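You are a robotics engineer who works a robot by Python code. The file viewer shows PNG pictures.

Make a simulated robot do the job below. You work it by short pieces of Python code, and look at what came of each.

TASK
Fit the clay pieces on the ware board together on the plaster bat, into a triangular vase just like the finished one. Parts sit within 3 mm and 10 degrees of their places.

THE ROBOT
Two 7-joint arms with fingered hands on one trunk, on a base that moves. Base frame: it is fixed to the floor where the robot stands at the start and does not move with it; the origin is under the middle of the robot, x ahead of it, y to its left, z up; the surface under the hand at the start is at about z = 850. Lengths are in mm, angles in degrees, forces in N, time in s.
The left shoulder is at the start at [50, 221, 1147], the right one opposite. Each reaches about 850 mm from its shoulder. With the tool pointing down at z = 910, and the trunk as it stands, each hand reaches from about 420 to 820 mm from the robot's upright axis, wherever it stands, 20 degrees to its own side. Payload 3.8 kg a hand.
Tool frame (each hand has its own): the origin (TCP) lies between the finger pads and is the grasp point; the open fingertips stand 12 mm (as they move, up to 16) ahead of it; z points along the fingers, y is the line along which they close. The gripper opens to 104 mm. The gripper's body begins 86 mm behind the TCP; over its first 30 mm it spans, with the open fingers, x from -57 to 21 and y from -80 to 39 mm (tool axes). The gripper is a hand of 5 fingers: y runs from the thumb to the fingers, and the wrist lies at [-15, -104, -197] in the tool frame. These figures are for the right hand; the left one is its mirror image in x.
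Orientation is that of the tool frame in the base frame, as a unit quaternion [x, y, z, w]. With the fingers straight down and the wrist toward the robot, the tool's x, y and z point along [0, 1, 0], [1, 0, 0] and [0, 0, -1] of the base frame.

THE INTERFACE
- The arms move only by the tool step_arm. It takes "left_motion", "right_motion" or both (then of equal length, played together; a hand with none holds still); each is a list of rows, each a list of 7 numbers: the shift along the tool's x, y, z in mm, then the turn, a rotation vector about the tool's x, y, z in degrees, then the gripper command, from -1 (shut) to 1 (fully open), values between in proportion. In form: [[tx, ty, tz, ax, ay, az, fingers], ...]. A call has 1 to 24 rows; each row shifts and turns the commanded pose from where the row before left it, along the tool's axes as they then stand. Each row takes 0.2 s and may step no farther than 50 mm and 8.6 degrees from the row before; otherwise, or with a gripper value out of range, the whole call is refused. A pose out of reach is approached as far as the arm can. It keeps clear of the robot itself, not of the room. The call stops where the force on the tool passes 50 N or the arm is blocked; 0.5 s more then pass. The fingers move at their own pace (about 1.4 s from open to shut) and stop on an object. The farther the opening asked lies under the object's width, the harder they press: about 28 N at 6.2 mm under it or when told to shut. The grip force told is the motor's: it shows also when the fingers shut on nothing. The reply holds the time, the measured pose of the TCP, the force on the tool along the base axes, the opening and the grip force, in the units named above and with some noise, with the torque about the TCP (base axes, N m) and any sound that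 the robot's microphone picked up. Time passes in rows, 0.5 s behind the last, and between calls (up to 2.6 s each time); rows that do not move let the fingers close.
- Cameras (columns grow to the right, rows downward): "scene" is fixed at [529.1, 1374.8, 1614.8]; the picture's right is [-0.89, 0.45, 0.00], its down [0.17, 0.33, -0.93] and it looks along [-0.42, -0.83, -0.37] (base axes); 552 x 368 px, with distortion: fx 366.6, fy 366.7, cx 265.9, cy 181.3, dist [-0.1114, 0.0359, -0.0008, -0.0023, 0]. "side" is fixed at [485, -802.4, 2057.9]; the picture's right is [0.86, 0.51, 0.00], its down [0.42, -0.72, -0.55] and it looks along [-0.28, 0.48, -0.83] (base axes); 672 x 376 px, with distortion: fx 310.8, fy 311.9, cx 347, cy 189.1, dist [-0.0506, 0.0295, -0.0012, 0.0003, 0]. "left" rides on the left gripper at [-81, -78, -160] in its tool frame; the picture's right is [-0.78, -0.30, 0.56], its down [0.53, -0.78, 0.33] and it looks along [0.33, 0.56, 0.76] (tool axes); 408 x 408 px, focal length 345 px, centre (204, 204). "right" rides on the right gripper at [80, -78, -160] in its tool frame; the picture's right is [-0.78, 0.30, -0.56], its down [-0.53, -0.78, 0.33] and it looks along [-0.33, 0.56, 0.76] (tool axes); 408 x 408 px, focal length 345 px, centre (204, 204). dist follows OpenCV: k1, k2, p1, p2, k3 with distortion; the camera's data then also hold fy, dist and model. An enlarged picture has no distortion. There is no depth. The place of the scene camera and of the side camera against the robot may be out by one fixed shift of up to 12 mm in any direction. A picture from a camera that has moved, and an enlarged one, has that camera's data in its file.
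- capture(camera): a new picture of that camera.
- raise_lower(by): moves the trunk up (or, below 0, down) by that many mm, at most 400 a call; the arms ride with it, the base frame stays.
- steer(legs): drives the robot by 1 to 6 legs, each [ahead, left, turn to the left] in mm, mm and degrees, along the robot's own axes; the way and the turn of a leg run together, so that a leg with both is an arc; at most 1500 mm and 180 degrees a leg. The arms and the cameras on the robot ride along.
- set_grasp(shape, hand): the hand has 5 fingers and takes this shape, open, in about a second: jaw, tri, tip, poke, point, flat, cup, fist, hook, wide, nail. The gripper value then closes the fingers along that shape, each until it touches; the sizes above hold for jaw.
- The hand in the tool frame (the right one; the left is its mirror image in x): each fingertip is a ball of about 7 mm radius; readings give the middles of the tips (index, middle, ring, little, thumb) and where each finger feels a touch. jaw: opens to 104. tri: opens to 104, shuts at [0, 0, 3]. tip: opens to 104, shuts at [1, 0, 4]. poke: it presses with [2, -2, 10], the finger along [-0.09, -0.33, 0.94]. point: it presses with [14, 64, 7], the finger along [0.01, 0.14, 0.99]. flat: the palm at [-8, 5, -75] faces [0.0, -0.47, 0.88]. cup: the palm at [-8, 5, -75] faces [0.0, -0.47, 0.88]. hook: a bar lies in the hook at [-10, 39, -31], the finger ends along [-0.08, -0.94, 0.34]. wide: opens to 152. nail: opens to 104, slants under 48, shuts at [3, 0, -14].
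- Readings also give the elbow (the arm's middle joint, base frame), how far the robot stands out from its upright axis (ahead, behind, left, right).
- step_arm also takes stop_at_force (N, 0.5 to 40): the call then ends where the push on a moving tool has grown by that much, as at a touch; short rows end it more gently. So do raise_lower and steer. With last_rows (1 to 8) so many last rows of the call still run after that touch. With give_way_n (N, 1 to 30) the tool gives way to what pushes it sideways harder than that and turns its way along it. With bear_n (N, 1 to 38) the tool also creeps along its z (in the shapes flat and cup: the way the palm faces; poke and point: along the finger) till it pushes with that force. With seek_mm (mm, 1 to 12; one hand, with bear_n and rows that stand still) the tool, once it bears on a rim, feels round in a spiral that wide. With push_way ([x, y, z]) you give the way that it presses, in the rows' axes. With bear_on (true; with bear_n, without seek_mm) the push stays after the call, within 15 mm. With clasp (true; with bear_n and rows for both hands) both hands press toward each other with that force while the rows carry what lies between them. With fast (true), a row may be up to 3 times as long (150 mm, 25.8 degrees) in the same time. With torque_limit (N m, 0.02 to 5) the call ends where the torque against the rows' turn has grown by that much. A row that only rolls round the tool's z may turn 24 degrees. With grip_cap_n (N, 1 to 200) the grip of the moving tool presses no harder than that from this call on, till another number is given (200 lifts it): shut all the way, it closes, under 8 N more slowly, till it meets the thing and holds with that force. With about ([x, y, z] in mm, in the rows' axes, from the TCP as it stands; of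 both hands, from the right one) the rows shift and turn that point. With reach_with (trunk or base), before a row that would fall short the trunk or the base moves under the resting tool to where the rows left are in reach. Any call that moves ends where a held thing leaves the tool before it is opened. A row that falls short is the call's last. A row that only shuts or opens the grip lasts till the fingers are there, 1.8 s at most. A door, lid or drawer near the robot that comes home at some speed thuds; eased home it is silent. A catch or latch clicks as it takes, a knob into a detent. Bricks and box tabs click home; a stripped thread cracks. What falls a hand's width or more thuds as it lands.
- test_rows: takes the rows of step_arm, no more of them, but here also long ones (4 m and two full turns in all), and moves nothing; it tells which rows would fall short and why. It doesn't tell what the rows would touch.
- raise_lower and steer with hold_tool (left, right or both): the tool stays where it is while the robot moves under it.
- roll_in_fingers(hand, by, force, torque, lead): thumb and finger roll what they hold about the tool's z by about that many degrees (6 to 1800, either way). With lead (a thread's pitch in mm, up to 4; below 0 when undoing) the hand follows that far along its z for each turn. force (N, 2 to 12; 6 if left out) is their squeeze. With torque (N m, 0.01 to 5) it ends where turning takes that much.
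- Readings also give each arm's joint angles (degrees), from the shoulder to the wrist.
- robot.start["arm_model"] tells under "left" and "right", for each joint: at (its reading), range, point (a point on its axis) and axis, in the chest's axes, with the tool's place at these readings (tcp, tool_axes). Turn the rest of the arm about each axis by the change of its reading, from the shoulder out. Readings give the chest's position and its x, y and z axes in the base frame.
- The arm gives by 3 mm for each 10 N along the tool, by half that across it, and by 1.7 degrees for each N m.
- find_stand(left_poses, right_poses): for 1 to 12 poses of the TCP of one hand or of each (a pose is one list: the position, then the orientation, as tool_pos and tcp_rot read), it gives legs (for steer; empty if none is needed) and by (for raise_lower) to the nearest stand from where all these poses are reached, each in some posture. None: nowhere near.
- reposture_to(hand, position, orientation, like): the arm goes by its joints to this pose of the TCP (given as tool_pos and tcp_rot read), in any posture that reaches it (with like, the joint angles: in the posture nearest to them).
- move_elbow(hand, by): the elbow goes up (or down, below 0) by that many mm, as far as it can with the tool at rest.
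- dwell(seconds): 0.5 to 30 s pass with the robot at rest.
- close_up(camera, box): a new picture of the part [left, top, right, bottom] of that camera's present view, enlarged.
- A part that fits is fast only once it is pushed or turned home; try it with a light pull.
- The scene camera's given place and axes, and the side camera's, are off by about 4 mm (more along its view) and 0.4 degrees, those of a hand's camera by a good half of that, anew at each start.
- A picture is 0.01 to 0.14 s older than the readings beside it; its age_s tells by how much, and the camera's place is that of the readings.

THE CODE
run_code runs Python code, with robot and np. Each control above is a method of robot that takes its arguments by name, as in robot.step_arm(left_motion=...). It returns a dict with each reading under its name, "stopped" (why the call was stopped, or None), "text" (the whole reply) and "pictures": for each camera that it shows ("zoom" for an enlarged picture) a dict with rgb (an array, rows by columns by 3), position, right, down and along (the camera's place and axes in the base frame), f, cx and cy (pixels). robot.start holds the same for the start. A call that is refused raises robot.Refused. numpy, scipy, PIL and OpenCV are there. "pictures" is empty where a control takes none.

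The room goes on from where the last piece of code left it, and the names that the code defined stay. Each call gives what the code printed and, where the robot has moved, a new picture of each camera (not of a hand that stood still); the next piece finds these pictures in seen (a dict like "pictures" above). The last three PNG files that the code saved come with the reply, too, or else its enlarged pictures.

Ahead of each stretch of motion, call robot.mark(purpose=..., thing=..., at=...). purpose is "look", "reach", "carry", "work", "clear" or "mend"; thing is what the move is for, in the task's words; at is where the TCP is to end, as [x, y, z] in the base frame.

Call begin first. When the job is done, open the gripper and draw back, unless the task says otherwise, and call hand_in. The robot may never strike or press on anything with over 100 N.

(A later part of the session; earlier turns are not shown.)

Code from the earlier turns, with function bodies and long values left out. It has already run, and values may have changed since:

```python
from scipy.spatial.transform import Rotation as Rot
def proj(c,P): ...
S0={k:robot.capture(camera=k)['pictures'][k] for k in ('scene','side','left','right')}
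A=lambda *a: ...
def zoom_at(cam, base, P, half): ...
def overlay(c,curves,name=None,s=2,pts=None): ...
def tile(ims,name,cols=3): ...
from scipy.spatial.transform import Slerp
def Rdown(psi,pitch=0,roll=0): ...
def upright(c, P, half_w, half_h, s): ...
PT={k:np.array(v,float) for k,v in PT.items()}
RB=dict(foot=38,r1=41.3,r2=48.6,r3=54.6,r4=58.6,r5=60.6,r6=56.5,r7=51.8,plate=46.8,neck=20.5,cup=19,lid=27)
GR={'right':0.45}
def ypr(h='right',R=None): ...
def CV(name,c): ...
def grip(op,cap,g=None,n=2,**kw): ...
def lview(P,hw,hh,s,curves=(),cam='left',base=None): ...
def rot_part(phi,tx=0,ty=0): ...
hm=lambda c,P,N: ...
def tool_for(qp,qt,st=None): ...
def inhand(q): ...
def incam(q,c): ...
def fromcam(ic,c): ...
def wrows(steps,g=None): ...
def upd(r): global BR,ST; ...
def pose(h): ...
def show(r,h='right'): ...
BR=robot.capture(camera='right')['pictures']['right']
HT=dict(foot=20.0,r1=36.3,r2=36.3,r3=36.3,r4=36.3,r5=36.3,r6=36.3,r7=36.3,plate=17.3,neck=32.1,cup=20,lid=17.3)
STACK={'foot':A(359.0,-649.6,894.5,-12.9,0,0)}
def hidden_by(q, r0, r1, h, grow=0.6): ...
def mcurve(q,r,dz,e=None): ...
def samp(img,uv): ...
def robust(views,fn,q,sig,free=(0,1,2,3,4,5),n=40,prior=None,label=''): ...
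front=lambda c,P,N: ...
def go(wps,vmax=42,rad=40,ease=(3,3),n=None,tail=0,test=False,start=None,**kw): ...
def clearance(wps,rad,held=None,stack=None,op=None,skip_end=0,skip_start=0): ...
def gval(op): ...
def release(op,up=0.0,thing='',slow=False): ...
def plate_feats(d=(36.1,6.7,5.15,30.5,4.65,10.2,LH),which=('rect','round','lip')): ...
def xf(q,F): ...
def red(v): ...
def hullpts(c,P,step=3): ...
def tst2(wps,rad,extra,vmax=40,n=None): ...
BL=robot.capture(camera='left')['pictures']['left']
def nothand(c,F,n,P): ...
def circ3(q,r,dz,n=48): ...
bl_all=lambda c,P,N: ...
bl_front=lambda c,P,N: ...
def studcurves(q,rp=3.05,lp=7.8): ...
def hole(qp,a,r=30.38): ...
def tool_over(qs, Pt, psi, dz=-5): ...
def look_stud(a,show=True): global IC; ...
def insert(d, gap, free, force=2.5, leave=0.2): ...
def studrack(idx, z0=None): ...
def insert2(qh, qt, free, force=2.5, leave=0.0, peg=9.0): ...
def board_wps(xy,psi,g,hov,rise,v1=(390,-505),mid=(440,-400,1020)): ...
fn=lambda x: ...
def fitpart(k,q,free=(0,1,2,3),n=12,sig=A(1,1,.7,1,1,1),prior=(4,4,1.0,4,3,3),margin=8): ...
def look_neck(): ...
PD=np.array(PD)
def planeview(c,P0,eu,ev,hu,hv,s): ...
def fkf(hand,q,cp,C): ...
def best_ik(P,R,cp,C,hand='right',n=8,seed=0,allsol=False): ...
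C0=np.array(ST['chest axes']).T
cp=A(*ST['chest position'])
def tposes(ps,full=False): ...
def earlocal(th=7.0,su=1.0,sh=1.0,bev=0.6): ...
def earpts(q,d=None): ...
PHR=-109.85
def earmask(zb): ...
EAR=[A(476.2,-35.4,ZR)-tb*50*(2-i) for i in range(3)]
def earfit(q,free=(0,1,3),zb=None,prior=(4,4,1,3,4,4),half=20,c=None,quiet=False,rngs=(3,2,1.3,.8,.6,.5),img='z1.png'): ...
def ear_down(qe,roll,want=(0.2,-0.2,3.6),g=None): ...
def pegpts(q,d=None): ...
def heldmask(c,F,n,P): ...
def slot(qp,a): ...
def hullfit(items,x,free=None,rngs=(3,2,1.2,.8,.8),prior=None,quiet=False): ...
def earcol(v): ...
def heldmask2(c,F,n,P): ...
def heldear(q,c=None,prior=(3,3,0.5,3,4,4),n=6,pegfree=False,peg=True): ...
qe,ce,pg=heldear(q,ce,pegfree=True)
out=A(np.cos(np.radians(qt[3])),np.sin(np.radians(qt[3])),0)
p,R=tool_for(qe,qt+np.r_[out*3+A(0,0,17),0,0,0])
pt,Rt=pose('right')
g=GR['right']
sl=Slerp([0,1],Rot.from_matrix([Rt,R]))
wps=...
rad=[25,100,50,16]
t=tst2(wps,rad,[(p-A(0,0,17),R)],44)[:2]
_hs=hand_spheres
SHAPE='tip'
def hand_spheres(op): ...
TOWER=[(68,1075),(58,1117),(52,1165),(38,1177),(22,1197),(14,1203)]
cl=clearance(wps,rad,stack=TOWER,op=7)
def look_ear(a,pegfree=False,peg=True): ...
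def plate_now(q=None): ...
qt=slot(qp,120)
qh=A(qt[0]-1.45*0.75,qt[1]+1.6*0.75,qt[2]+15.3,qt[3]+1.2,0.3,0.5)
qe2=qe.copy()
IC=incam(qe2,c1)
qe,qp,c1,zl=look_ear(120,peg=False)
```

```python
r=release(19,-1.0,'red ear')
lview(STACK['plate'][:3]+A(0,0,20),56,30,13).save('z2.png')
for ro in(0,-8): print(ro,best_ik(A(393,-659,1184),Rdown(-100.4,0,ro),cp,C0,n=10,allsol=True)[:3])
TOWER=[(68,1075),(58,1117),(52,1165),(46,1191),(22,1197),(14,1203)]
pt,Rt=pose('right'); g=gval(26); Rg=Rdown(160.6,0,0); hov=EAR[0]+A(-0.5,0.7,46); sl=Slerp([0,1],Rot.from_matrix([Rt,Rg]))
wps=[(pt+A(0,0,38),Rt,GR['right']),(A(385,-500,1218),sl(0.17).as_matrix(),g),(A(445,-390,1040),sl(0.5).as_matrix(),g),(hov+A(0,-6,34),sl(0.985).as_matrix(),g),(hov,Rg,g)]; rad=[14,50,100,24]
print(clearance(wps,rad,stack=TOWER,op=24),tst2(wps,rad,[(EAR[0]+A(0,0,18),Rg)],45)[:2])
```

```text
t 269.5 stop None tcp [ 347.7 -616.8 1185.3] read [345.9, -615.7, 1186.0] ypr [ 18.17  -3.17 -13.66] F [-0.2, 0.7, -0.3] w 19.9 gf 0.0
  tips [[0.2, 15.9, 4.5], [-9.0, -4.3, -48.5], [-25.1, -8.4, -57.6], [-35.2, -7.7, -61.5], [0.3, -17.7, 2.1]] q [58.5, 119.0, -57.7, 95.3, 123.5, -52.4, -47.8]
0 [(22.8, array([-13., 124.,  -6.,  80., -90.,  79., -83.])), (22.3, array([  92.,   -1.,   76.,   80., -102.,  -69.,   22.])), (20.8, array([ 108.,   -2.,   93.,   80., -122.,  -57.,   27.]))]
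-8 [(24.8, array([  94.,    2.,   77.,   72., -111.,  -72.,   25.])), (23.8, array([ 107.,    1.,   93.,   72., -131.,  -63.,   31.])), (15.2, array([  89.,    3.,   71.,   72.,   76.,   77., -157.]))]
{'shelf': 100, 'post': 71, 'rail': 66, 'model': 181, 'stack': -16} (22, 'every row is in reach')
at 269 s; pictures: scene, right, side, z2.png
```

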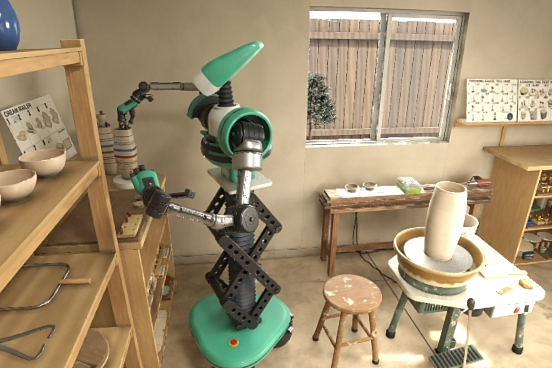

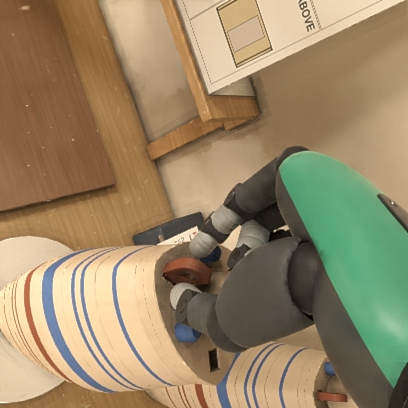

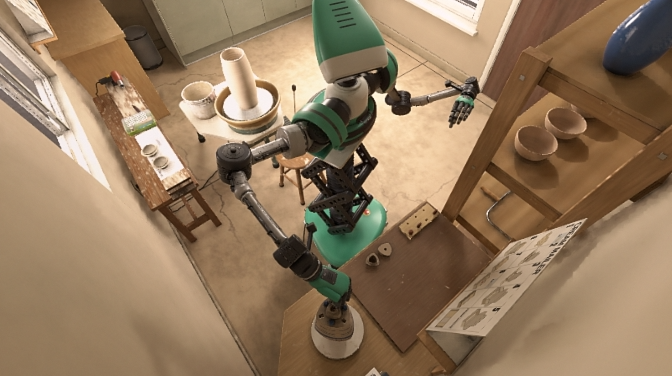

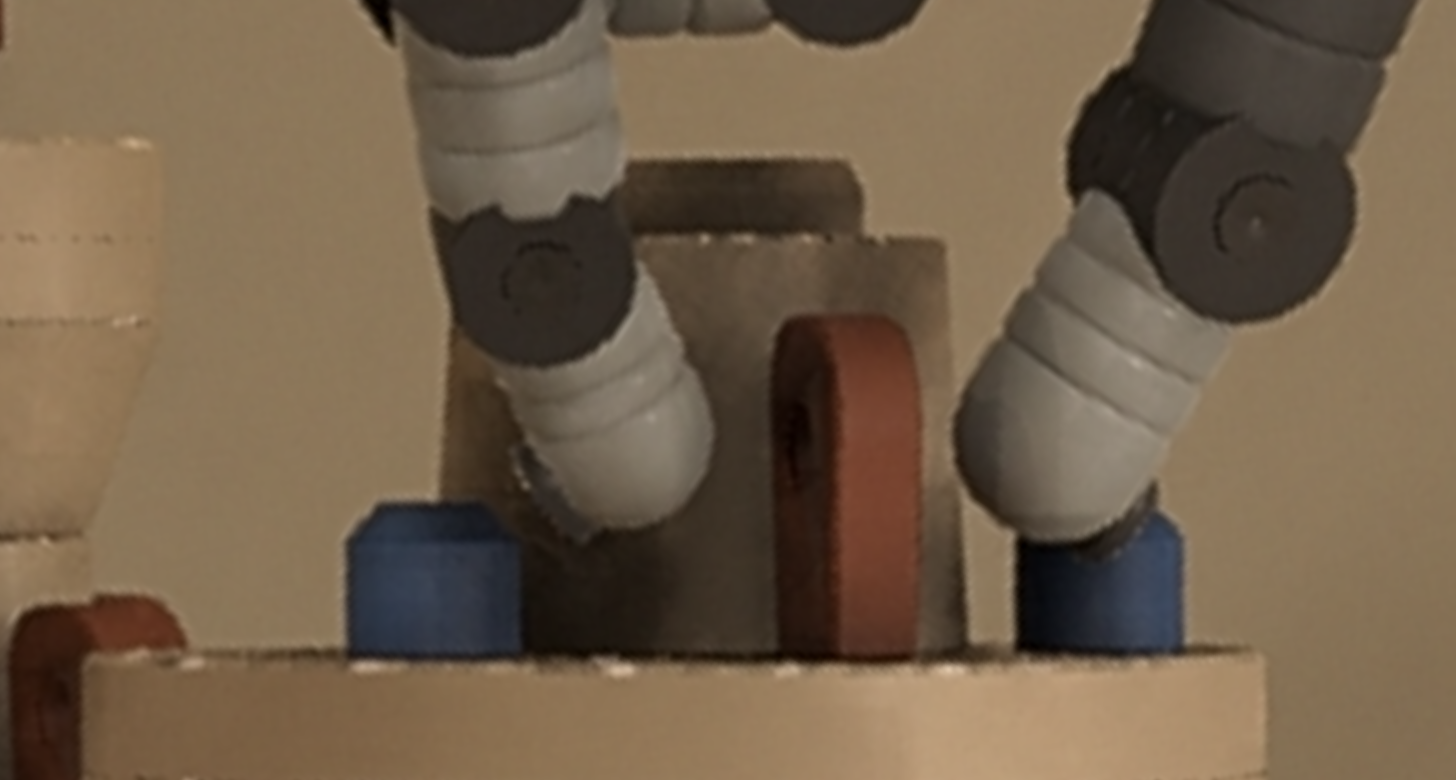

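```python
robot.mark(purpose='reach',thing='red ear',at=(EAR[0]+A(0,0,19)).tolist())
r=go(wps,vmax=45,rad=rad,tail=2)
def earmask(zb):
    def m(c,F,n,P):
        vi=samp(c['rgb'],F-3*n); return nothand(c,F,n,P)&(red(vi)>0.11)&(P[:,2]>zb+1.2)
    return m
def earfit(q,free=(0,1,3),zb=None,prior=(4,4,1,2,4,4),half=20,c=None,quiet=False,rngs=(3,2,1.3,.8,.6,.5),img='z1.png'):
    c=c or CV('right',zoom_at('right',BR,q[:3]+A(0,0,10),half))
    q,sc=hullfit([(c,earpts,earcol,0.15,earmask(q[2] if zb is None else zb))],q,free=free,rngs=rngs,prior=prior,quiet=quiet)
    if img: overlay(c,[hullpts(c,earpts(q))],img,s=2)
    print('ear',q,'in tool',inhand(q)[0],'hole in tool',inhand(np.r_[q[:3]+rot_part(*q[3:6])@A(0.2,0,15),q[3:]])[0]); return q,c
qe,ce=earfit(np.r_[EAR[0][:2],875.7,PHR,0,0],rngs=(4,3,2,1.3,.8,.6,.5))
```

```text
t 274.4 stop None tcp [ 441.1 -129.6  918.5] read [439.9, -129.5, 920.0] ypr [160.42  -0.16   0.21] F [-0.08, 0.17, -0.5] w 25.4 gf 0.0
  tips [[0.5, 19.7, 4.0], [-7.9, -4.0, -46.8], [-25.5, -6.7, -55.3], [-35.2, -7.7, -61.5], [-0.3, -20.8, 3.2]] q [62.8, 25.0, -70.2, 64.1, 94.7, -105.4, -121.6]
fit [ 441.9  -128.9   875.7  -107.94    0.      0.  ] +- [0.06 0.13 0.77] [(191, 188)]
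ear [ 441.9  -128.9   875.7  -107.94    0.      0.  ] in tool [-1.09 -0.6  42.82] hole in tool [-0.83 -0.57 27.82]
at 274 s; pictures: scene, right, side, z1.png
```

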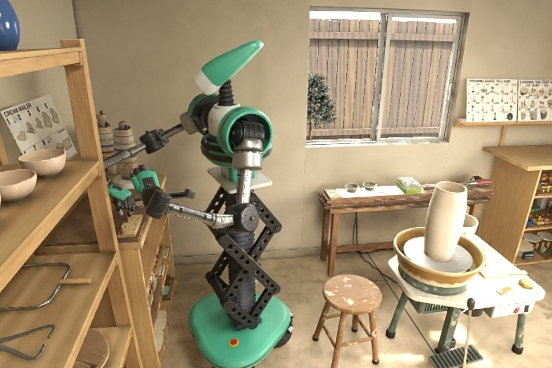

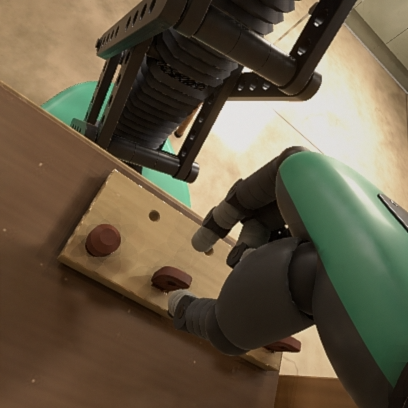

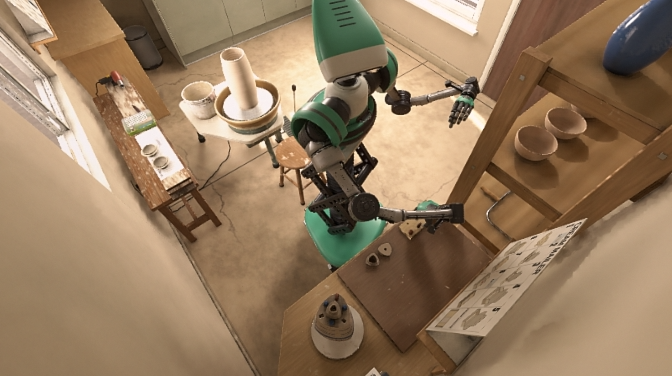

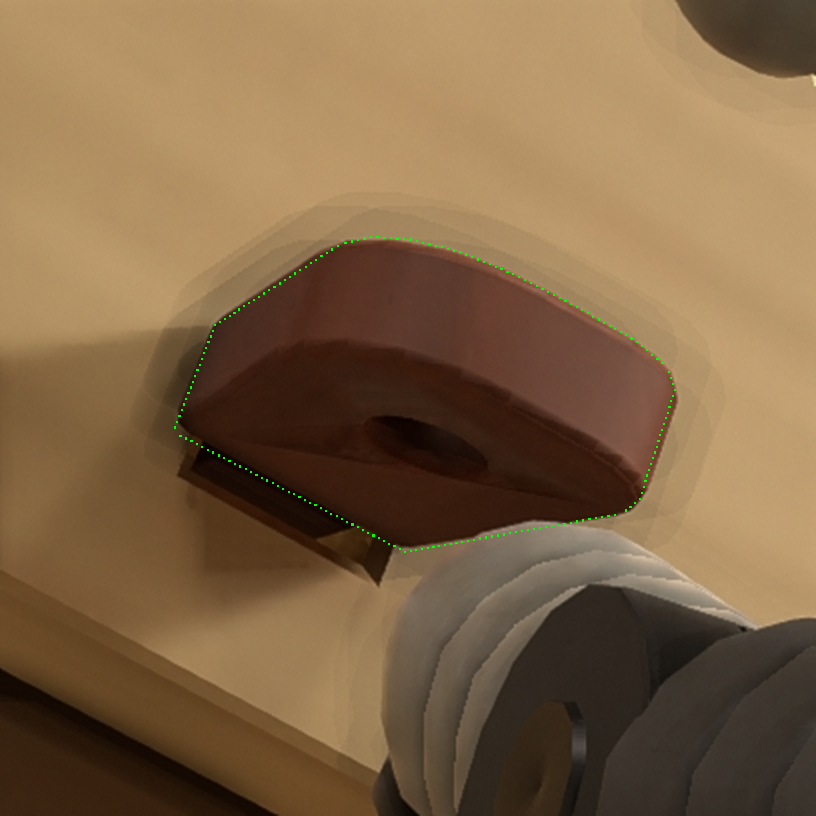

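```python
qe[3]=-109.2
r=ear_down(qe,0,want=(0.2,-0.9,3.3),g=gval(20))
qe,ce=earfit(qe,free=(0,1,3)); h=inhand(np.r_[qe[:3]+A(0,0,15),qe[3:]])[0]
if abs(h[0])<2 and abs(h[1]+0.9)<1.8 and abs(h[2]-3.3)<2:
    IC=incam(qe,ce); r=grip(0,10,g=-1,n=1)
    qe,ce,_=heldear(fromcam(IC,CV('right',BR)),peg=False,prior=(2,2,.4,2,2,2)); IC=incam(qe,ce); overlay(ce,[hullpts(ce,earpts(qe))],'z1.png',s=2)
    qt=slot(STACK['plate'],0); out=A(np.cos(np.radians(qt[3])),np.sin(np.radians(qt[3])),0)
    pt,Rt=pose('right')
    back0=[((*pt[:2],950),160),((450,-230,985),100),((450,-320,1020),35),((450,-400,1080),-15),((435,-510,1235),-65),((397,-659,1230),-100.4),((393,-659,1184),-100.4)]
    print(tposes(back0))
```

```text
t 276.0 stop None tcp [ 441.6 -128.7  895.4] read [440.4, -128.5, 894.7] ypr [160.76  -0.07  -0.19] F [-0.3, -0.2, 1.0] w 19.8 gf 0.1
  tips [[0.7, 18.1, 4.4], [-9.2, -4.6, -47.1], [-25.5, -6.7, -55.3], [-35.2, -7.7, -61.5], [0.1, -18.1, 2.9]] q [61.2, 23.5, -70.9, 61.1, 93.2, -103.5, -124.6]
fit [ 442.48 -128.95  875.7  -108.01    0.      0.  ] +- [0.06 0.12 0.64] [(233, 200)]
ear [ 442.48 -128.95  875.7  -108.01    0.      0.  ] in tool [ 0.02 -0.9  19.67] hole in tool [ 0.17 -0.88  4.67]
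t 277.5 stop None tcp [ 441.5 -128.6  895.6] read [440.3, -128.4, 894.9] ypr [160.74  -0.06  -0.2 ] F [0.11, -0.15, 0.15] w 2.1 gf 10.0
  tips [[2.5, 6.7, 4.5], [-9.4, -4.0, -52.7], [-25.2, -7.3, -60.1], [-35.8, -7.6, -65.9], [0.1, -9.0, 1.8]] q [61.2, 23.5, -70.8, 61.2, 93.2, -103.5, -124.5]
  > right_touch: [[1.5, 3.1, 4.9], -, -, -, [0.9, -4.2, 3.3]]
held ear [ 441.02 -128.28  875.97 -105.78   -2.41   -2.19    4.8     3.3     8.9 ] score 97 in tool [-0.06  0.53 19.6 ]
every row is in reach
at 278 s; pictures: scene, right, side, z1.png
```

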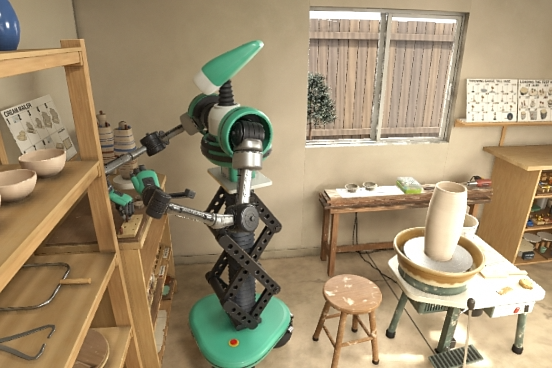

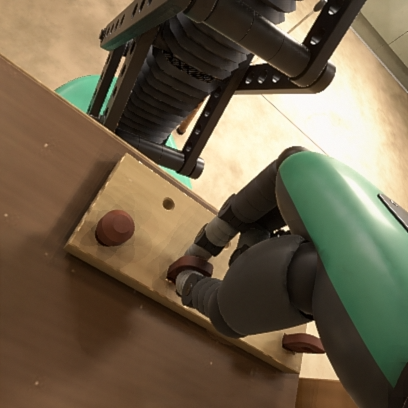

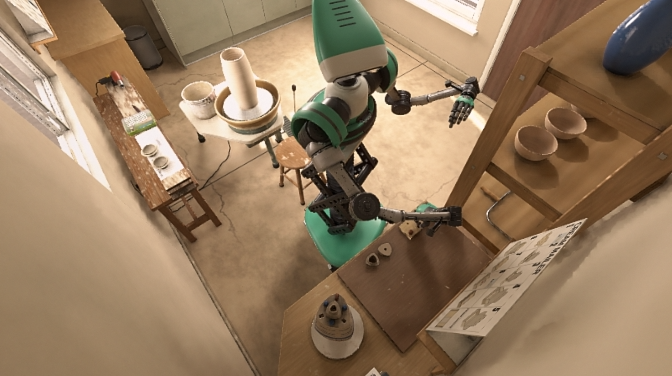

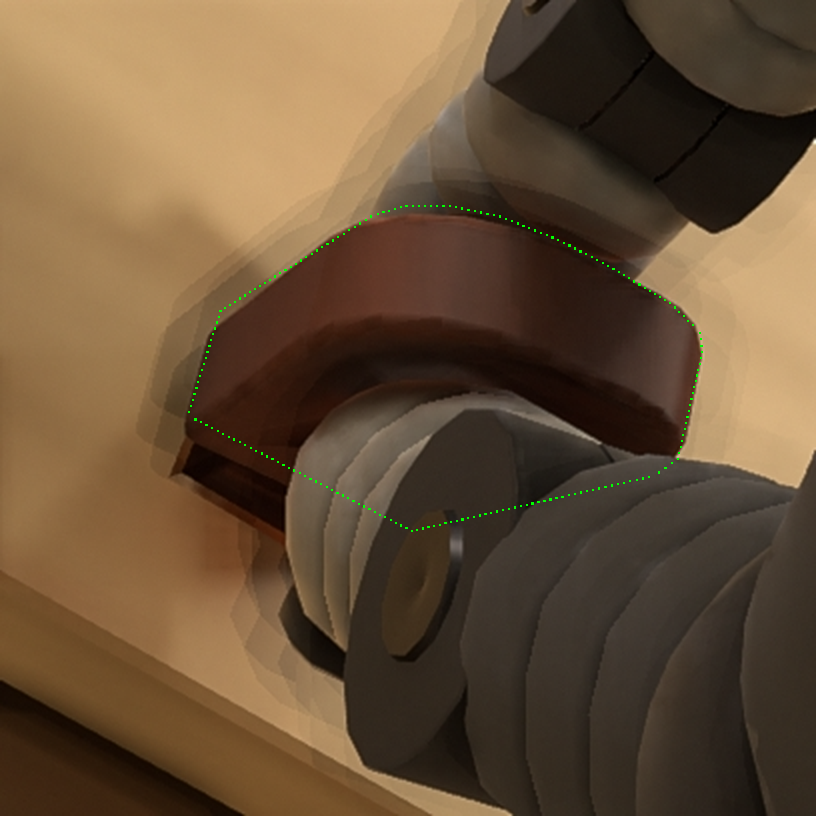

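```python
robot.mark(purpose='carry',thing='red ear',at=[393,-659,1184])
r=upd(robot.step_arm(right_motion=wrows([(0,0,2),(0,0,4),(0,0,6),(0,0,7),(0,0,5)]))); show(r)
q=fromcam(IC,CV('right',BR)); qe,ce,_=heldear(q,prior=(3,3,.5,4,6,6),n=12); IC=incam(qe,ce)
overlay(ce,[hullpts(ce,earpts(qe)),hullpts(ce,pegpts(qe))],'z1.png',s=2)
zc=CV('scene',zoom_at('scene',S0['scene'],qe[:3]+A(0,0,8),26)); u=upright(zc,qe[:3]+A(0,0,8),25,25,14); overlay(u,[hullpts(u,earpts(qe)),hullpts(u,pegpts(qe))],'z2.png',s=1)
```

```text
t 279.0 stop None tcp [ 441.8 -128.2  918. ] read [440.2, -128.7, 919.1] ypr [160.81  -0.01  -0.26] F [-0.2, -0.8, -0.3] w 0.0 gf 10.2
  tips [[2.8, 6.8, 4.7], [-9.2, -1.9, -59.0], [-24.6, -5.9, -65.0], [-36.5, -6.0, -70.0], [-0.8, -9.2, 2.9]] q [62.4, 24.7, -69.5, 64.2, 94.2, -105.5, -122.1]
  > right_touch: [[2.1, 3.3, 4.0], -, -, -, [0.5, -3.4, 3.8]]
held ear [ 442.76 -129.47  898.47 -102.87   -3.41   -6.71    4.8     3.3     8.9 ] score 165 in tool [ 0.93 -1.33 19.51]
at 279 s; pictures: scene, right, side, z1.png, z2.png
```

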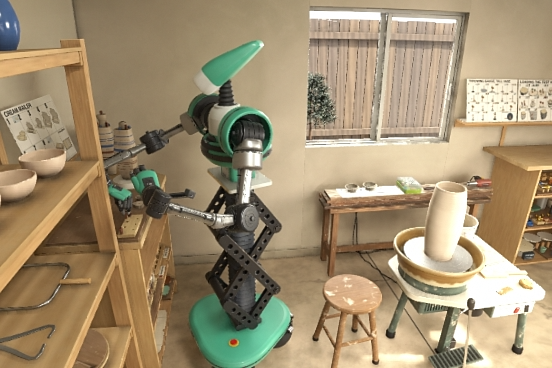

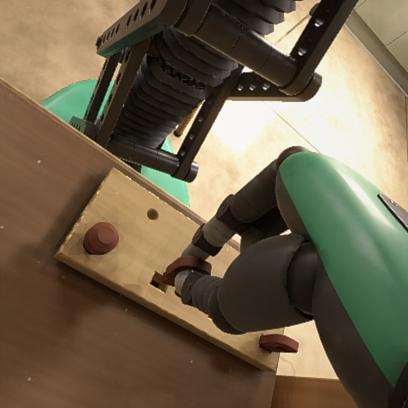

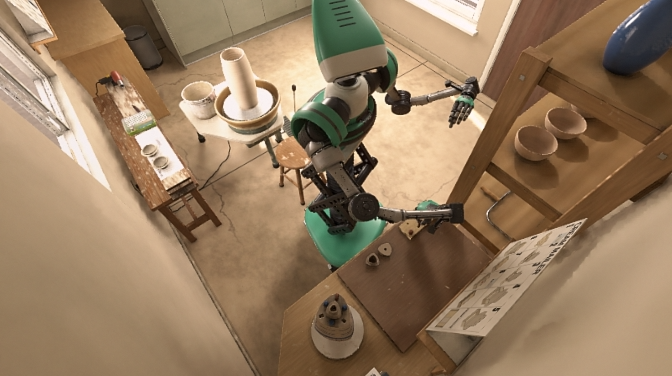

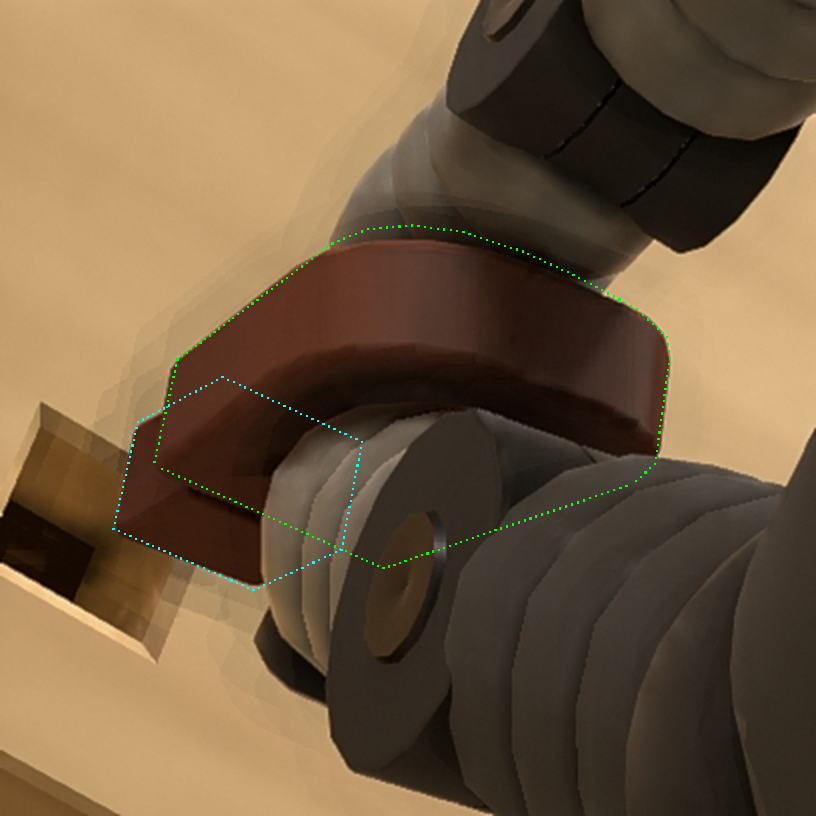

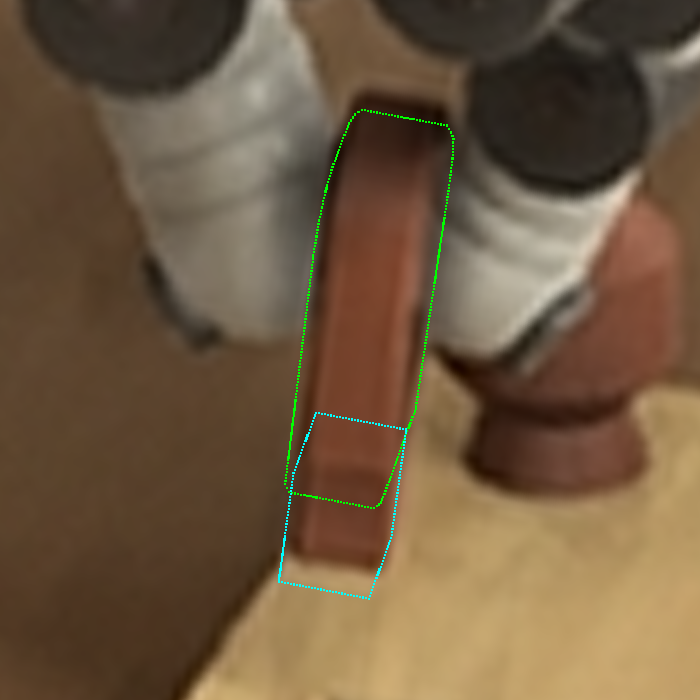

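```python
def heldmask2(c,F,n,P):
    vi=samp(c['rgb'],F-3*n); vo=samp(c['rgb'],F+5*n); return (red(vi)>0.11)&(earcol(vi)-earcol(vo)>0.12)&nothand(c,F+2*n,n,P)&(vo[:,0]>75)
qe,ce,_=heldear(qe,ce,prior=(3,3,.4,4,5,5),n=12); IC=incam(qe,ce)
tile([overlay(ce,[hullpts(ce,earpts(qe)),hullpts(ce,pegpts(qe))],s=1.7),overlay(u,[hullpts(u,earpts(qe)),hullpts(u,pegpts(qe))],s=1)],'z1.png')
qt=slot(STACK['plate'],0); p,R=tool_for(qe,qt+np.r_[out*3+A(0,0,17),0,0,0]); a=ypr(R=R); print(p,a)
pt,Rt=pose('right')
back0=[((*pt[:2],950),160),((450,-230,985),100),((450,-320,1020),35),((450,-400,1080),-15),((435,-510,1235),-65),(p+A(0,0,25),a),(p-A(3,0,18),a)]
print(tposes(back0))
```

```text
held ear [ 442.84 -129.64  898.73 -101.68   -3.09   -6.35    4.8     3.3     8.9 ] score 156 in tool [ 1.06 -1.46 19.24]
[ 395.67 -658.35 1200.99] [-107.93   -7.02   -1.09]
every row is in reach
at 279 s; pictures: scene, side, z1.png
```

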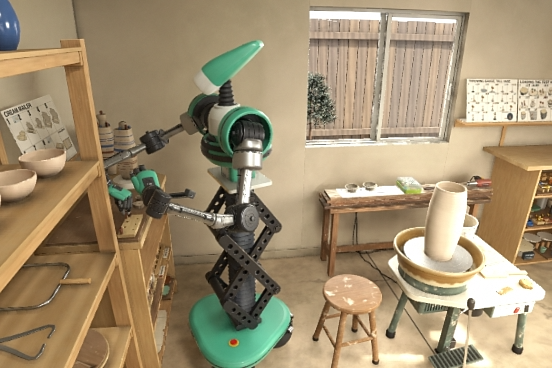

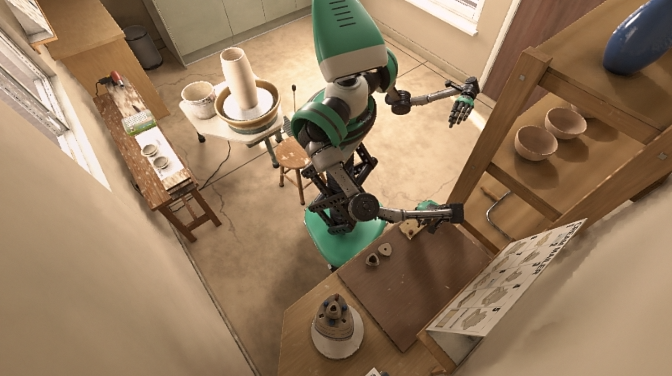

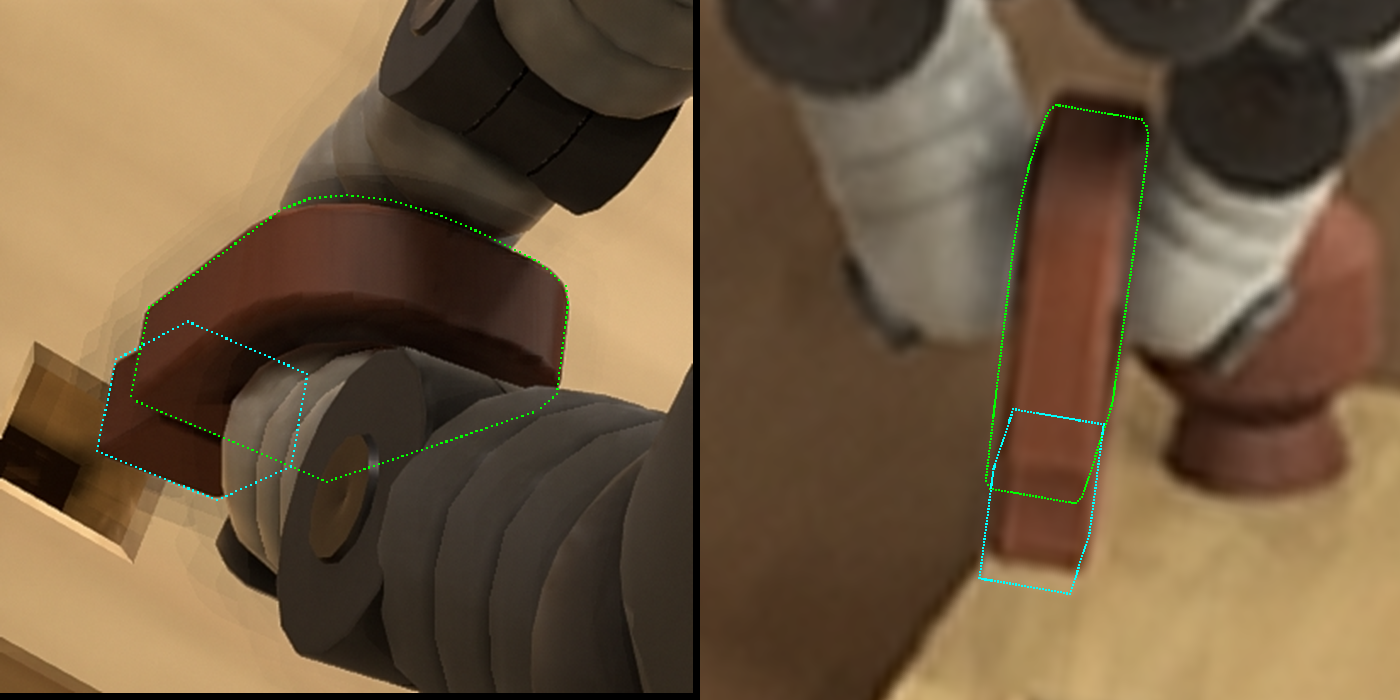

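```python
qe[3:6]=(-102.7,-2.4,-5.2); IC=incam(qe,ce); ih=inhand(qe)
p,R=tool_for(qe,qt+np.r_[out*2.5+A(0,0,17),0,0,0]); a=ypr(R=R); g=GR['right']; pt,Rt=pose('right')
w1=[(pt+A(0,-3,28),Rdown(155),g),(A(450,-230,990),Rdown(85),g),(A(452,-340,1040),Rdown(12),g)]; r1=[22,60]
cl=clearance(w1,r1,stack=TOWER,op=7); t=tst2(w1,r1,[(A(450,-400,1090),Rdown(-25)),(A(432,-520,1232),Rdown(-75)),(p+A(0,0,22),R),(p-A(2,0,18),R)],46)[:2]; print(cl,t,a)
if min(cl.values())>15 and t[1].startswith('every'):
    r=go(w1,vmax=46,rad=r1,ease=(2.5,1.5))
    pt,Rt=pose('right'); sl=Slerp([0,1],Rot.from_matrix([Rt,R]))
    w2=[(A(434,-515,p[2]+26),sl(0.68).as_matrix(),g),(p+A(1,3,20),R,g),(p,R,g)]; r2=[60,18]
    cl=clearance(w2,r2,stack=TOWER,op=7); t=tst2(w2,r2,[(p-A(2,0,18),R)],44)[:2]; print(cl,t)
    if min(cl.values())>-3 and t[1].startswith('every') and r['right_finger_force']>7 and 'right_touch' in r['text']:
        r=go(w2,vmax=44,rad=r2,ease=(1.5,3),tail=2)
        qe,qp,c1,zl=look_ear(0)
```

```text
Traceback (most recent call last):
  File "code183", line 4, in <module>
    cl=clearance(w1,r1,stack=TOWER,op=7); t=tst2(w1,r1,[(A(450,-400,1090),Rdown(-25)),(A(432,-520,1232),Rdown(-75)),(p+A(0,0,22),R),(p-A(2,0,18),R)],46)[:2]; print(cl,t,a)
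                                            ~~~~^^^^^^^^^^^^^^^^^^^^^^^^^^^^^^^^^^^^^^^^^^^^^^^^^^^^^^^^^^^^^^^^^^^^^^^^^^^^^^^^^^^^^^^^^^^^^^^^^^^^^^^^
  File "code130", line 5, in tst2
    r=robot.test_rows(right_motion=rows); return m,r['text'].split('\n')[0][:110],r
Refused: the rows must be a list of 1 to 24 entries
at 279 s; pictures: none, as the robot has not moved
```

```python
w1=[(pt+A(0,-3,28),Rdown(155),g),(A(450,-230,990),Rdown(85),g),(A(452,-340,1040),Rdown(15),g)]; r1=[22,60]
cl=clearance(w1,r1,stack=TOWER,op=7); t=tst2(w1,r1,[(A(432,-520,1232),Rdown(-70)),(p+A(0,0,22),R),(p-A(2,0,18),R)],47)[:2]; print(cl,t,a)
if min(cl.values())>15 and t[1].startswith('every'):
    r=go(w1,vmax=46,rad=r1,ease=(2.5,1.5))
    pt,Rt=pose('right'); sl=Slerp([0,1],Rot.from_matrix([Rt,R]))
    w2=[(A(434,-515,p[2]+26),sl(0.68).as_matrix(),g),(p+A(1,3,20),R,g),(p,R,g)]; r2=[60,18]
    cl=clearance(w2,r2,stack=TOWER,op=7); t=tst2(w2,r2,[(p-A(2,0,18),R)],44)[:2]; print(cl,t)
    if min(cl.values())>-3 and t[1].startswith('every') and r['right_finger_force']>7 and 'right_touch' in r['text']:
        r=go(w2,vmax=44,rad=r2,ease=(1.5,3),tail=2)
        qe,qp,c1,zl=look_ear(0)
```

```text
{'shelf': 112, 'post': 71, 'rail': 66, 'model': 381, 'stack': 167} (21, 'every row is in reach') [-106.9    -5.71   -0.82]
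t 283.5 stop None tcp [ 451.9 -339.5 1041.7] read [451.5, -340.0, 1041.6] ypr [15.28 -0.23 -0.07] F [0.0, 0.7, 0.1] w 0.1 gf 9.2
  tips [[0.6, 7.5, 4.0], [-9.2, -1.9, -59.0], [-24.7, -4.7, -64.7], [-36.5, -6.0, -70.0], [0.8, -8.3, 2.8]] q [43.8, 88.4, -49.4, 117.3, 74.7, -48.2, 18.0]
  > right_touch: [[1.4, 2.3, 3.3], -, -, -, [0.5, -4.5, 4.8]]
{'shelf': 49, 'post': 286, 'rail': 286, 'model': 134, 'stack': -4} (19, 'every row is in reach')
at 283 s; pictures: scene, right, side
```

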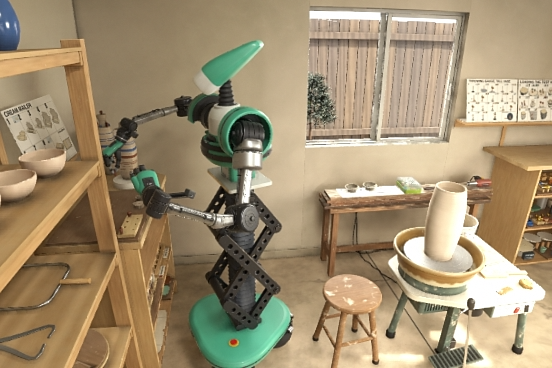

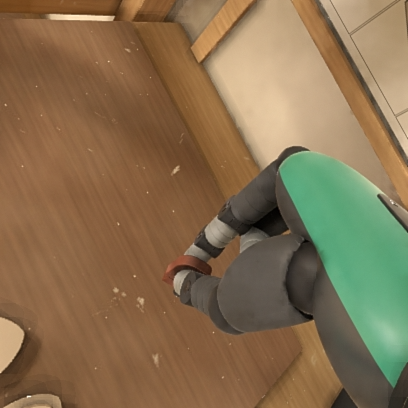

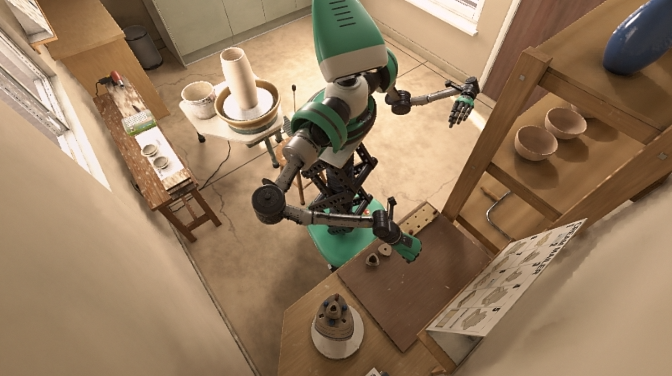

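```python
q=fromcam(IC,CV('right',BR)); print(q); qe,ce,_=heldear(q,prior=(3,3,.4,4,4,4),n=10); overlay(ce,[hullpts(ce,earpts(qe)),hullpts(ce,pegpts(qe))],'z3.png',s=1.5)
qe=(qe+q)/2; IC=incam(qe,ce)
p,R=tool_for(qe,qt+np.r_[out*2.5+A(0,0,17),0,0,0]); print(p,ypr(R=R))
pt,Rt=pose('right'); sl=Slerp([0,1],Rot.from_matrix([Rt,R]))
w2=[(A(434,-515,p[2]+26),sl(0.68).as_matrix(),g),(p+A(1,3,20),R,g),(p,R,g)]; r2=[60,18]
TW=[(68,1075),(58,1117),(52,1165),(38,1177),(22,1197),(14,1203)]
cl=clearance(w2,r2,stack=TW,op=7); t=tst2(w2,r2,[(p-A(2,0,18),R)],44)[:2]; print(cl,t)
if min(cl.values())>3 and t[1].startswith('every'):
    r=go(w2,vmax=44,rad=r2,ease=(2,3),tail=2)
    qe,qp,c1,zl=look_ear(0)
```

```text
[ 450.29 -338.89 1022.47  111.78   -0.73    5.48]
held ear [ 450.57 -339.08 1022.57  105.05   -1.08    4.15    4.8     3.3     8.9 ] score 104 in tool [ 0.81 -1.25 19.14]
[ 394.89 -658.8  1200.94] [-103.54   -5.11   -0.47]
{'shelf': 55, 'post': 286, 'rail': 286, 'model': 133, 'stack': 5} (19, 'every row is in reach')
t 287.9 stop None tcp [ 394.4 -658.7 1203.4] read [394.9, -657.7, 1202.8] ypr [-103.69   -5.56   -0.43] F [-0.2, -0.02, -0.56] w 0.1 gf 9.5
  tips [[0.6, 7.5, 4.0], [-9.2, -1.9, -59.0], [-24.7, -4.7, -64.7], [-36.5, -6.0, -70.0], [0.0, -9.3, 3.0]] q [76.7, 78.9, -55.4, 80.2, 37.9, -113.1, 85.6]
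  > right_touch: [[0.8, 2.8, 4.1], -, -, -, [0.2, -4.0, 2.1]]
held ear [ 394.39 -659.29 1184.43  -10.14   -1.13    0.95    4.8     3.3     8.9 ] score 106 in tool [ 0.24 -1.28 18.95]
plate [ 356.96 -652.19 1165.47  -10.65    0.      0.  ] +- [0.13 0.08 0.24 0.12] score 111 [(38, 28), (78, 67), (0, 0), (0, 0), (0, 0), (0, 0), (46, 42)] found 32 x
slot [ 392.24 -658.82 1165.47  -10.65] peg tip - slot [ 2.02 -0.63 10.97] (radial,tang) [ 2.1  -0.24] base - slot [ 2.15 -0.47 18.96] dyaw 0.5081948593148127
at 288 s; pictures: scene, right, side, z3.png, z1.png, z2.png
```

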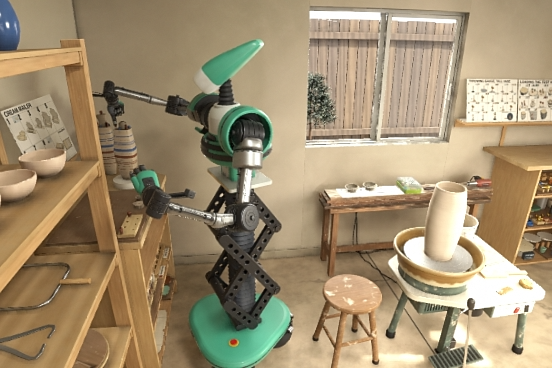

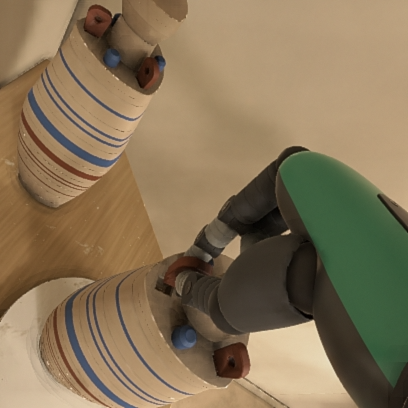

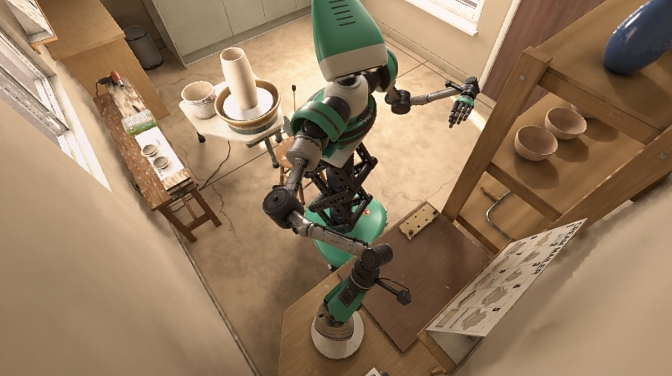

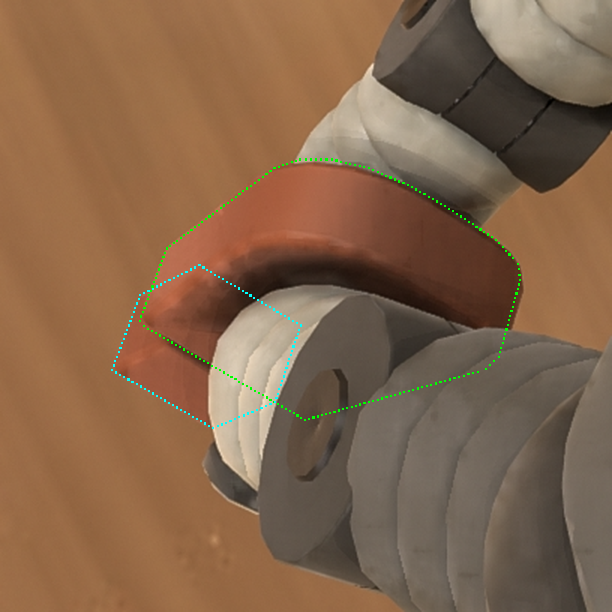

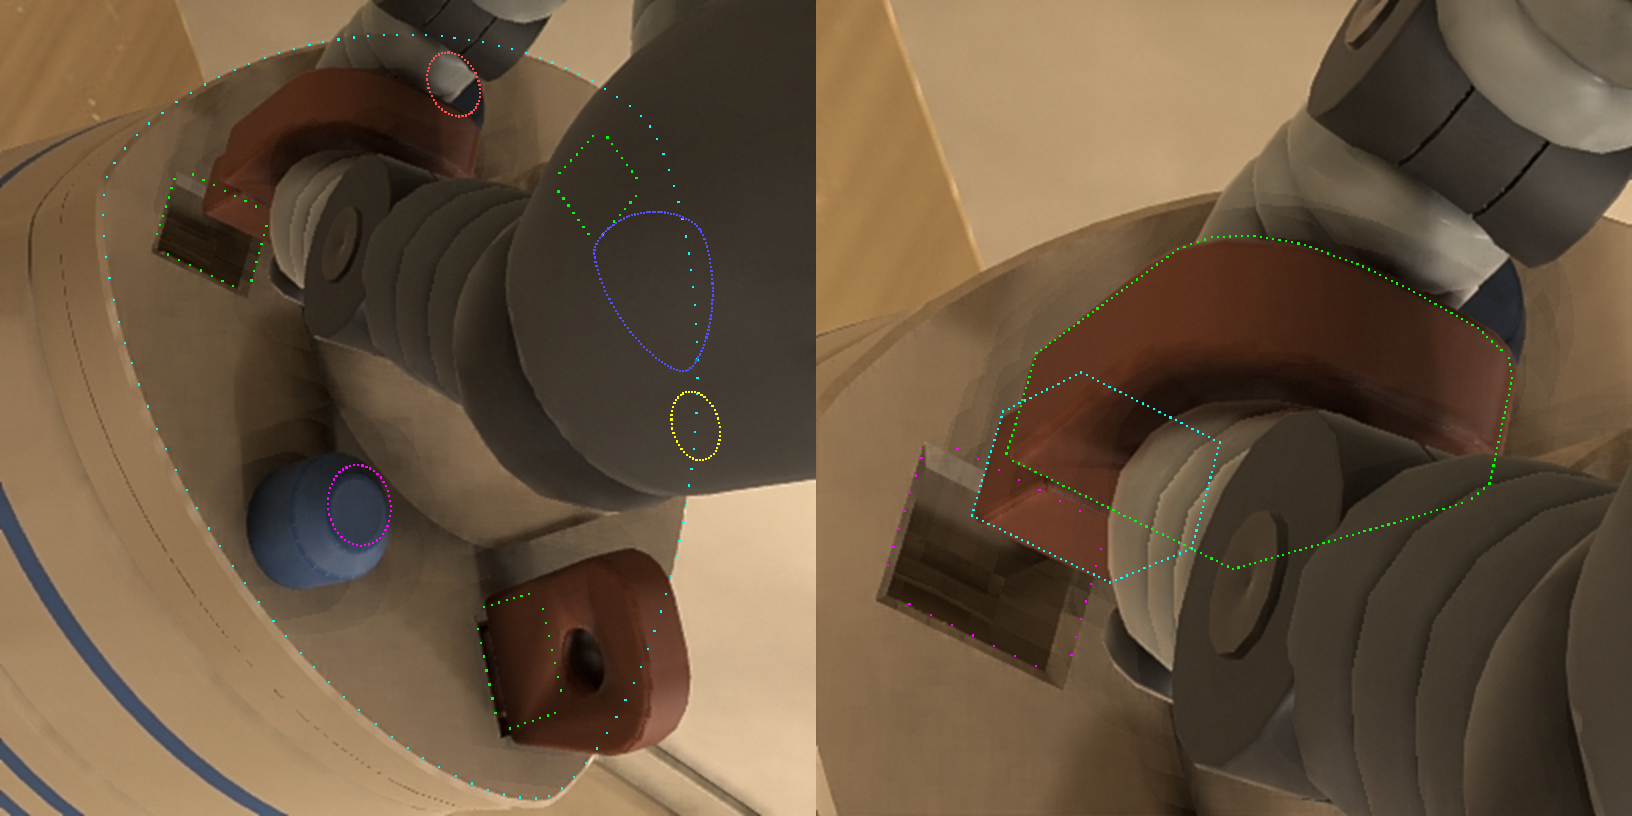

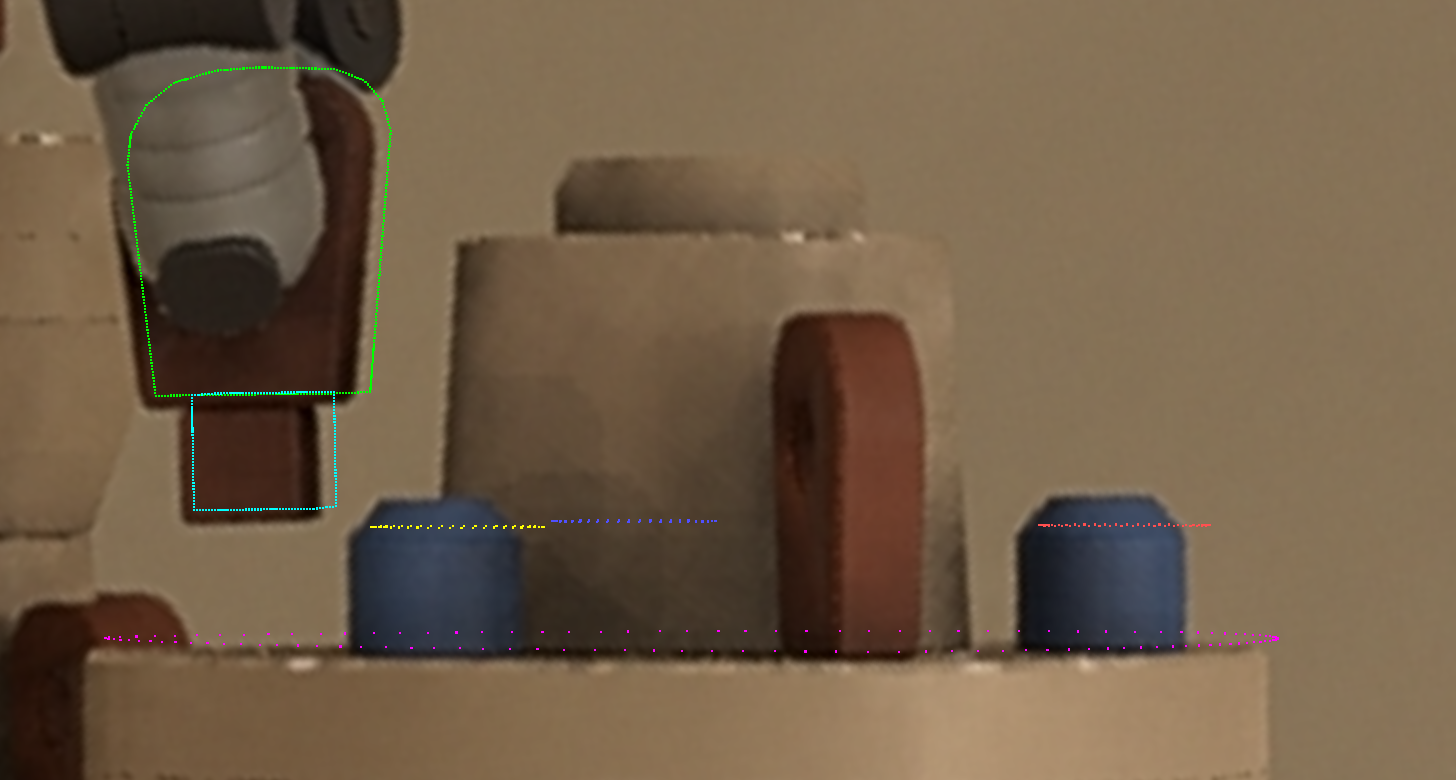

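```python
qt=slot(qp,0)
qh=A(qt[0]+1.85*0.8,qt[1]-0.5*0.8,qt[2]+19.2,qt[3],-0.5,0.5)
IC=incam(qe,c1)
r=insert2(qh,qt,10.1,leave=-0.4)
qe,qp,c1,zl=look_ear(0,peg=False)
```

```text
t 290.1 stop None tcp [ 391.4 -659.  1183.7] read [390.5, -657.5, 1184.8] ypr [-103.76   -4.68   -0.09] F [-0.5, 0.0, 0.2] w 0.2 gf 10.2
  tips [[0.6, 7.5, 4.0], [-9.2, -1.9, -59.0], [-24.7, -4.7, -64.7], [-36.5, -6.0, -70.0], [0.0, -9.3, 3.0]] q [73.8, 80.8, -55.6, 82.0, 41.0, -111.0, 88.6]
  > right_touch: [[0.8, 2.6, 4.4], -, -, -, [-1.1, -3.7, 2.9]]
held ear [ 391.73 -657.71 1164.53  -10.85    2.95    1.36    4.8     3.3     8.9 ] score 35 in tool [ 0.06 -2.86 19.02]
plate [ 356.75 -653.56 1164.48  -10.75    0.      0.  ] +- [0.15 0.08 0.25 0.15] score 88 [(34, 13), (69, 65), (0, 0), (0, 0), (0, 0), (0, 0), (40, 35)] found 31 x
slot [ 392.01 -660.26 1164.48  -10.75] peg tip - slot [-0.47  2.96 -7.94] (radial,tang) [-1.02  2.82] base - slot [-0.28  2.55  0.05] dyaw -0.09670192784960818
at 290 s; pictures: scene, right, side, z1.png, z2.png
```

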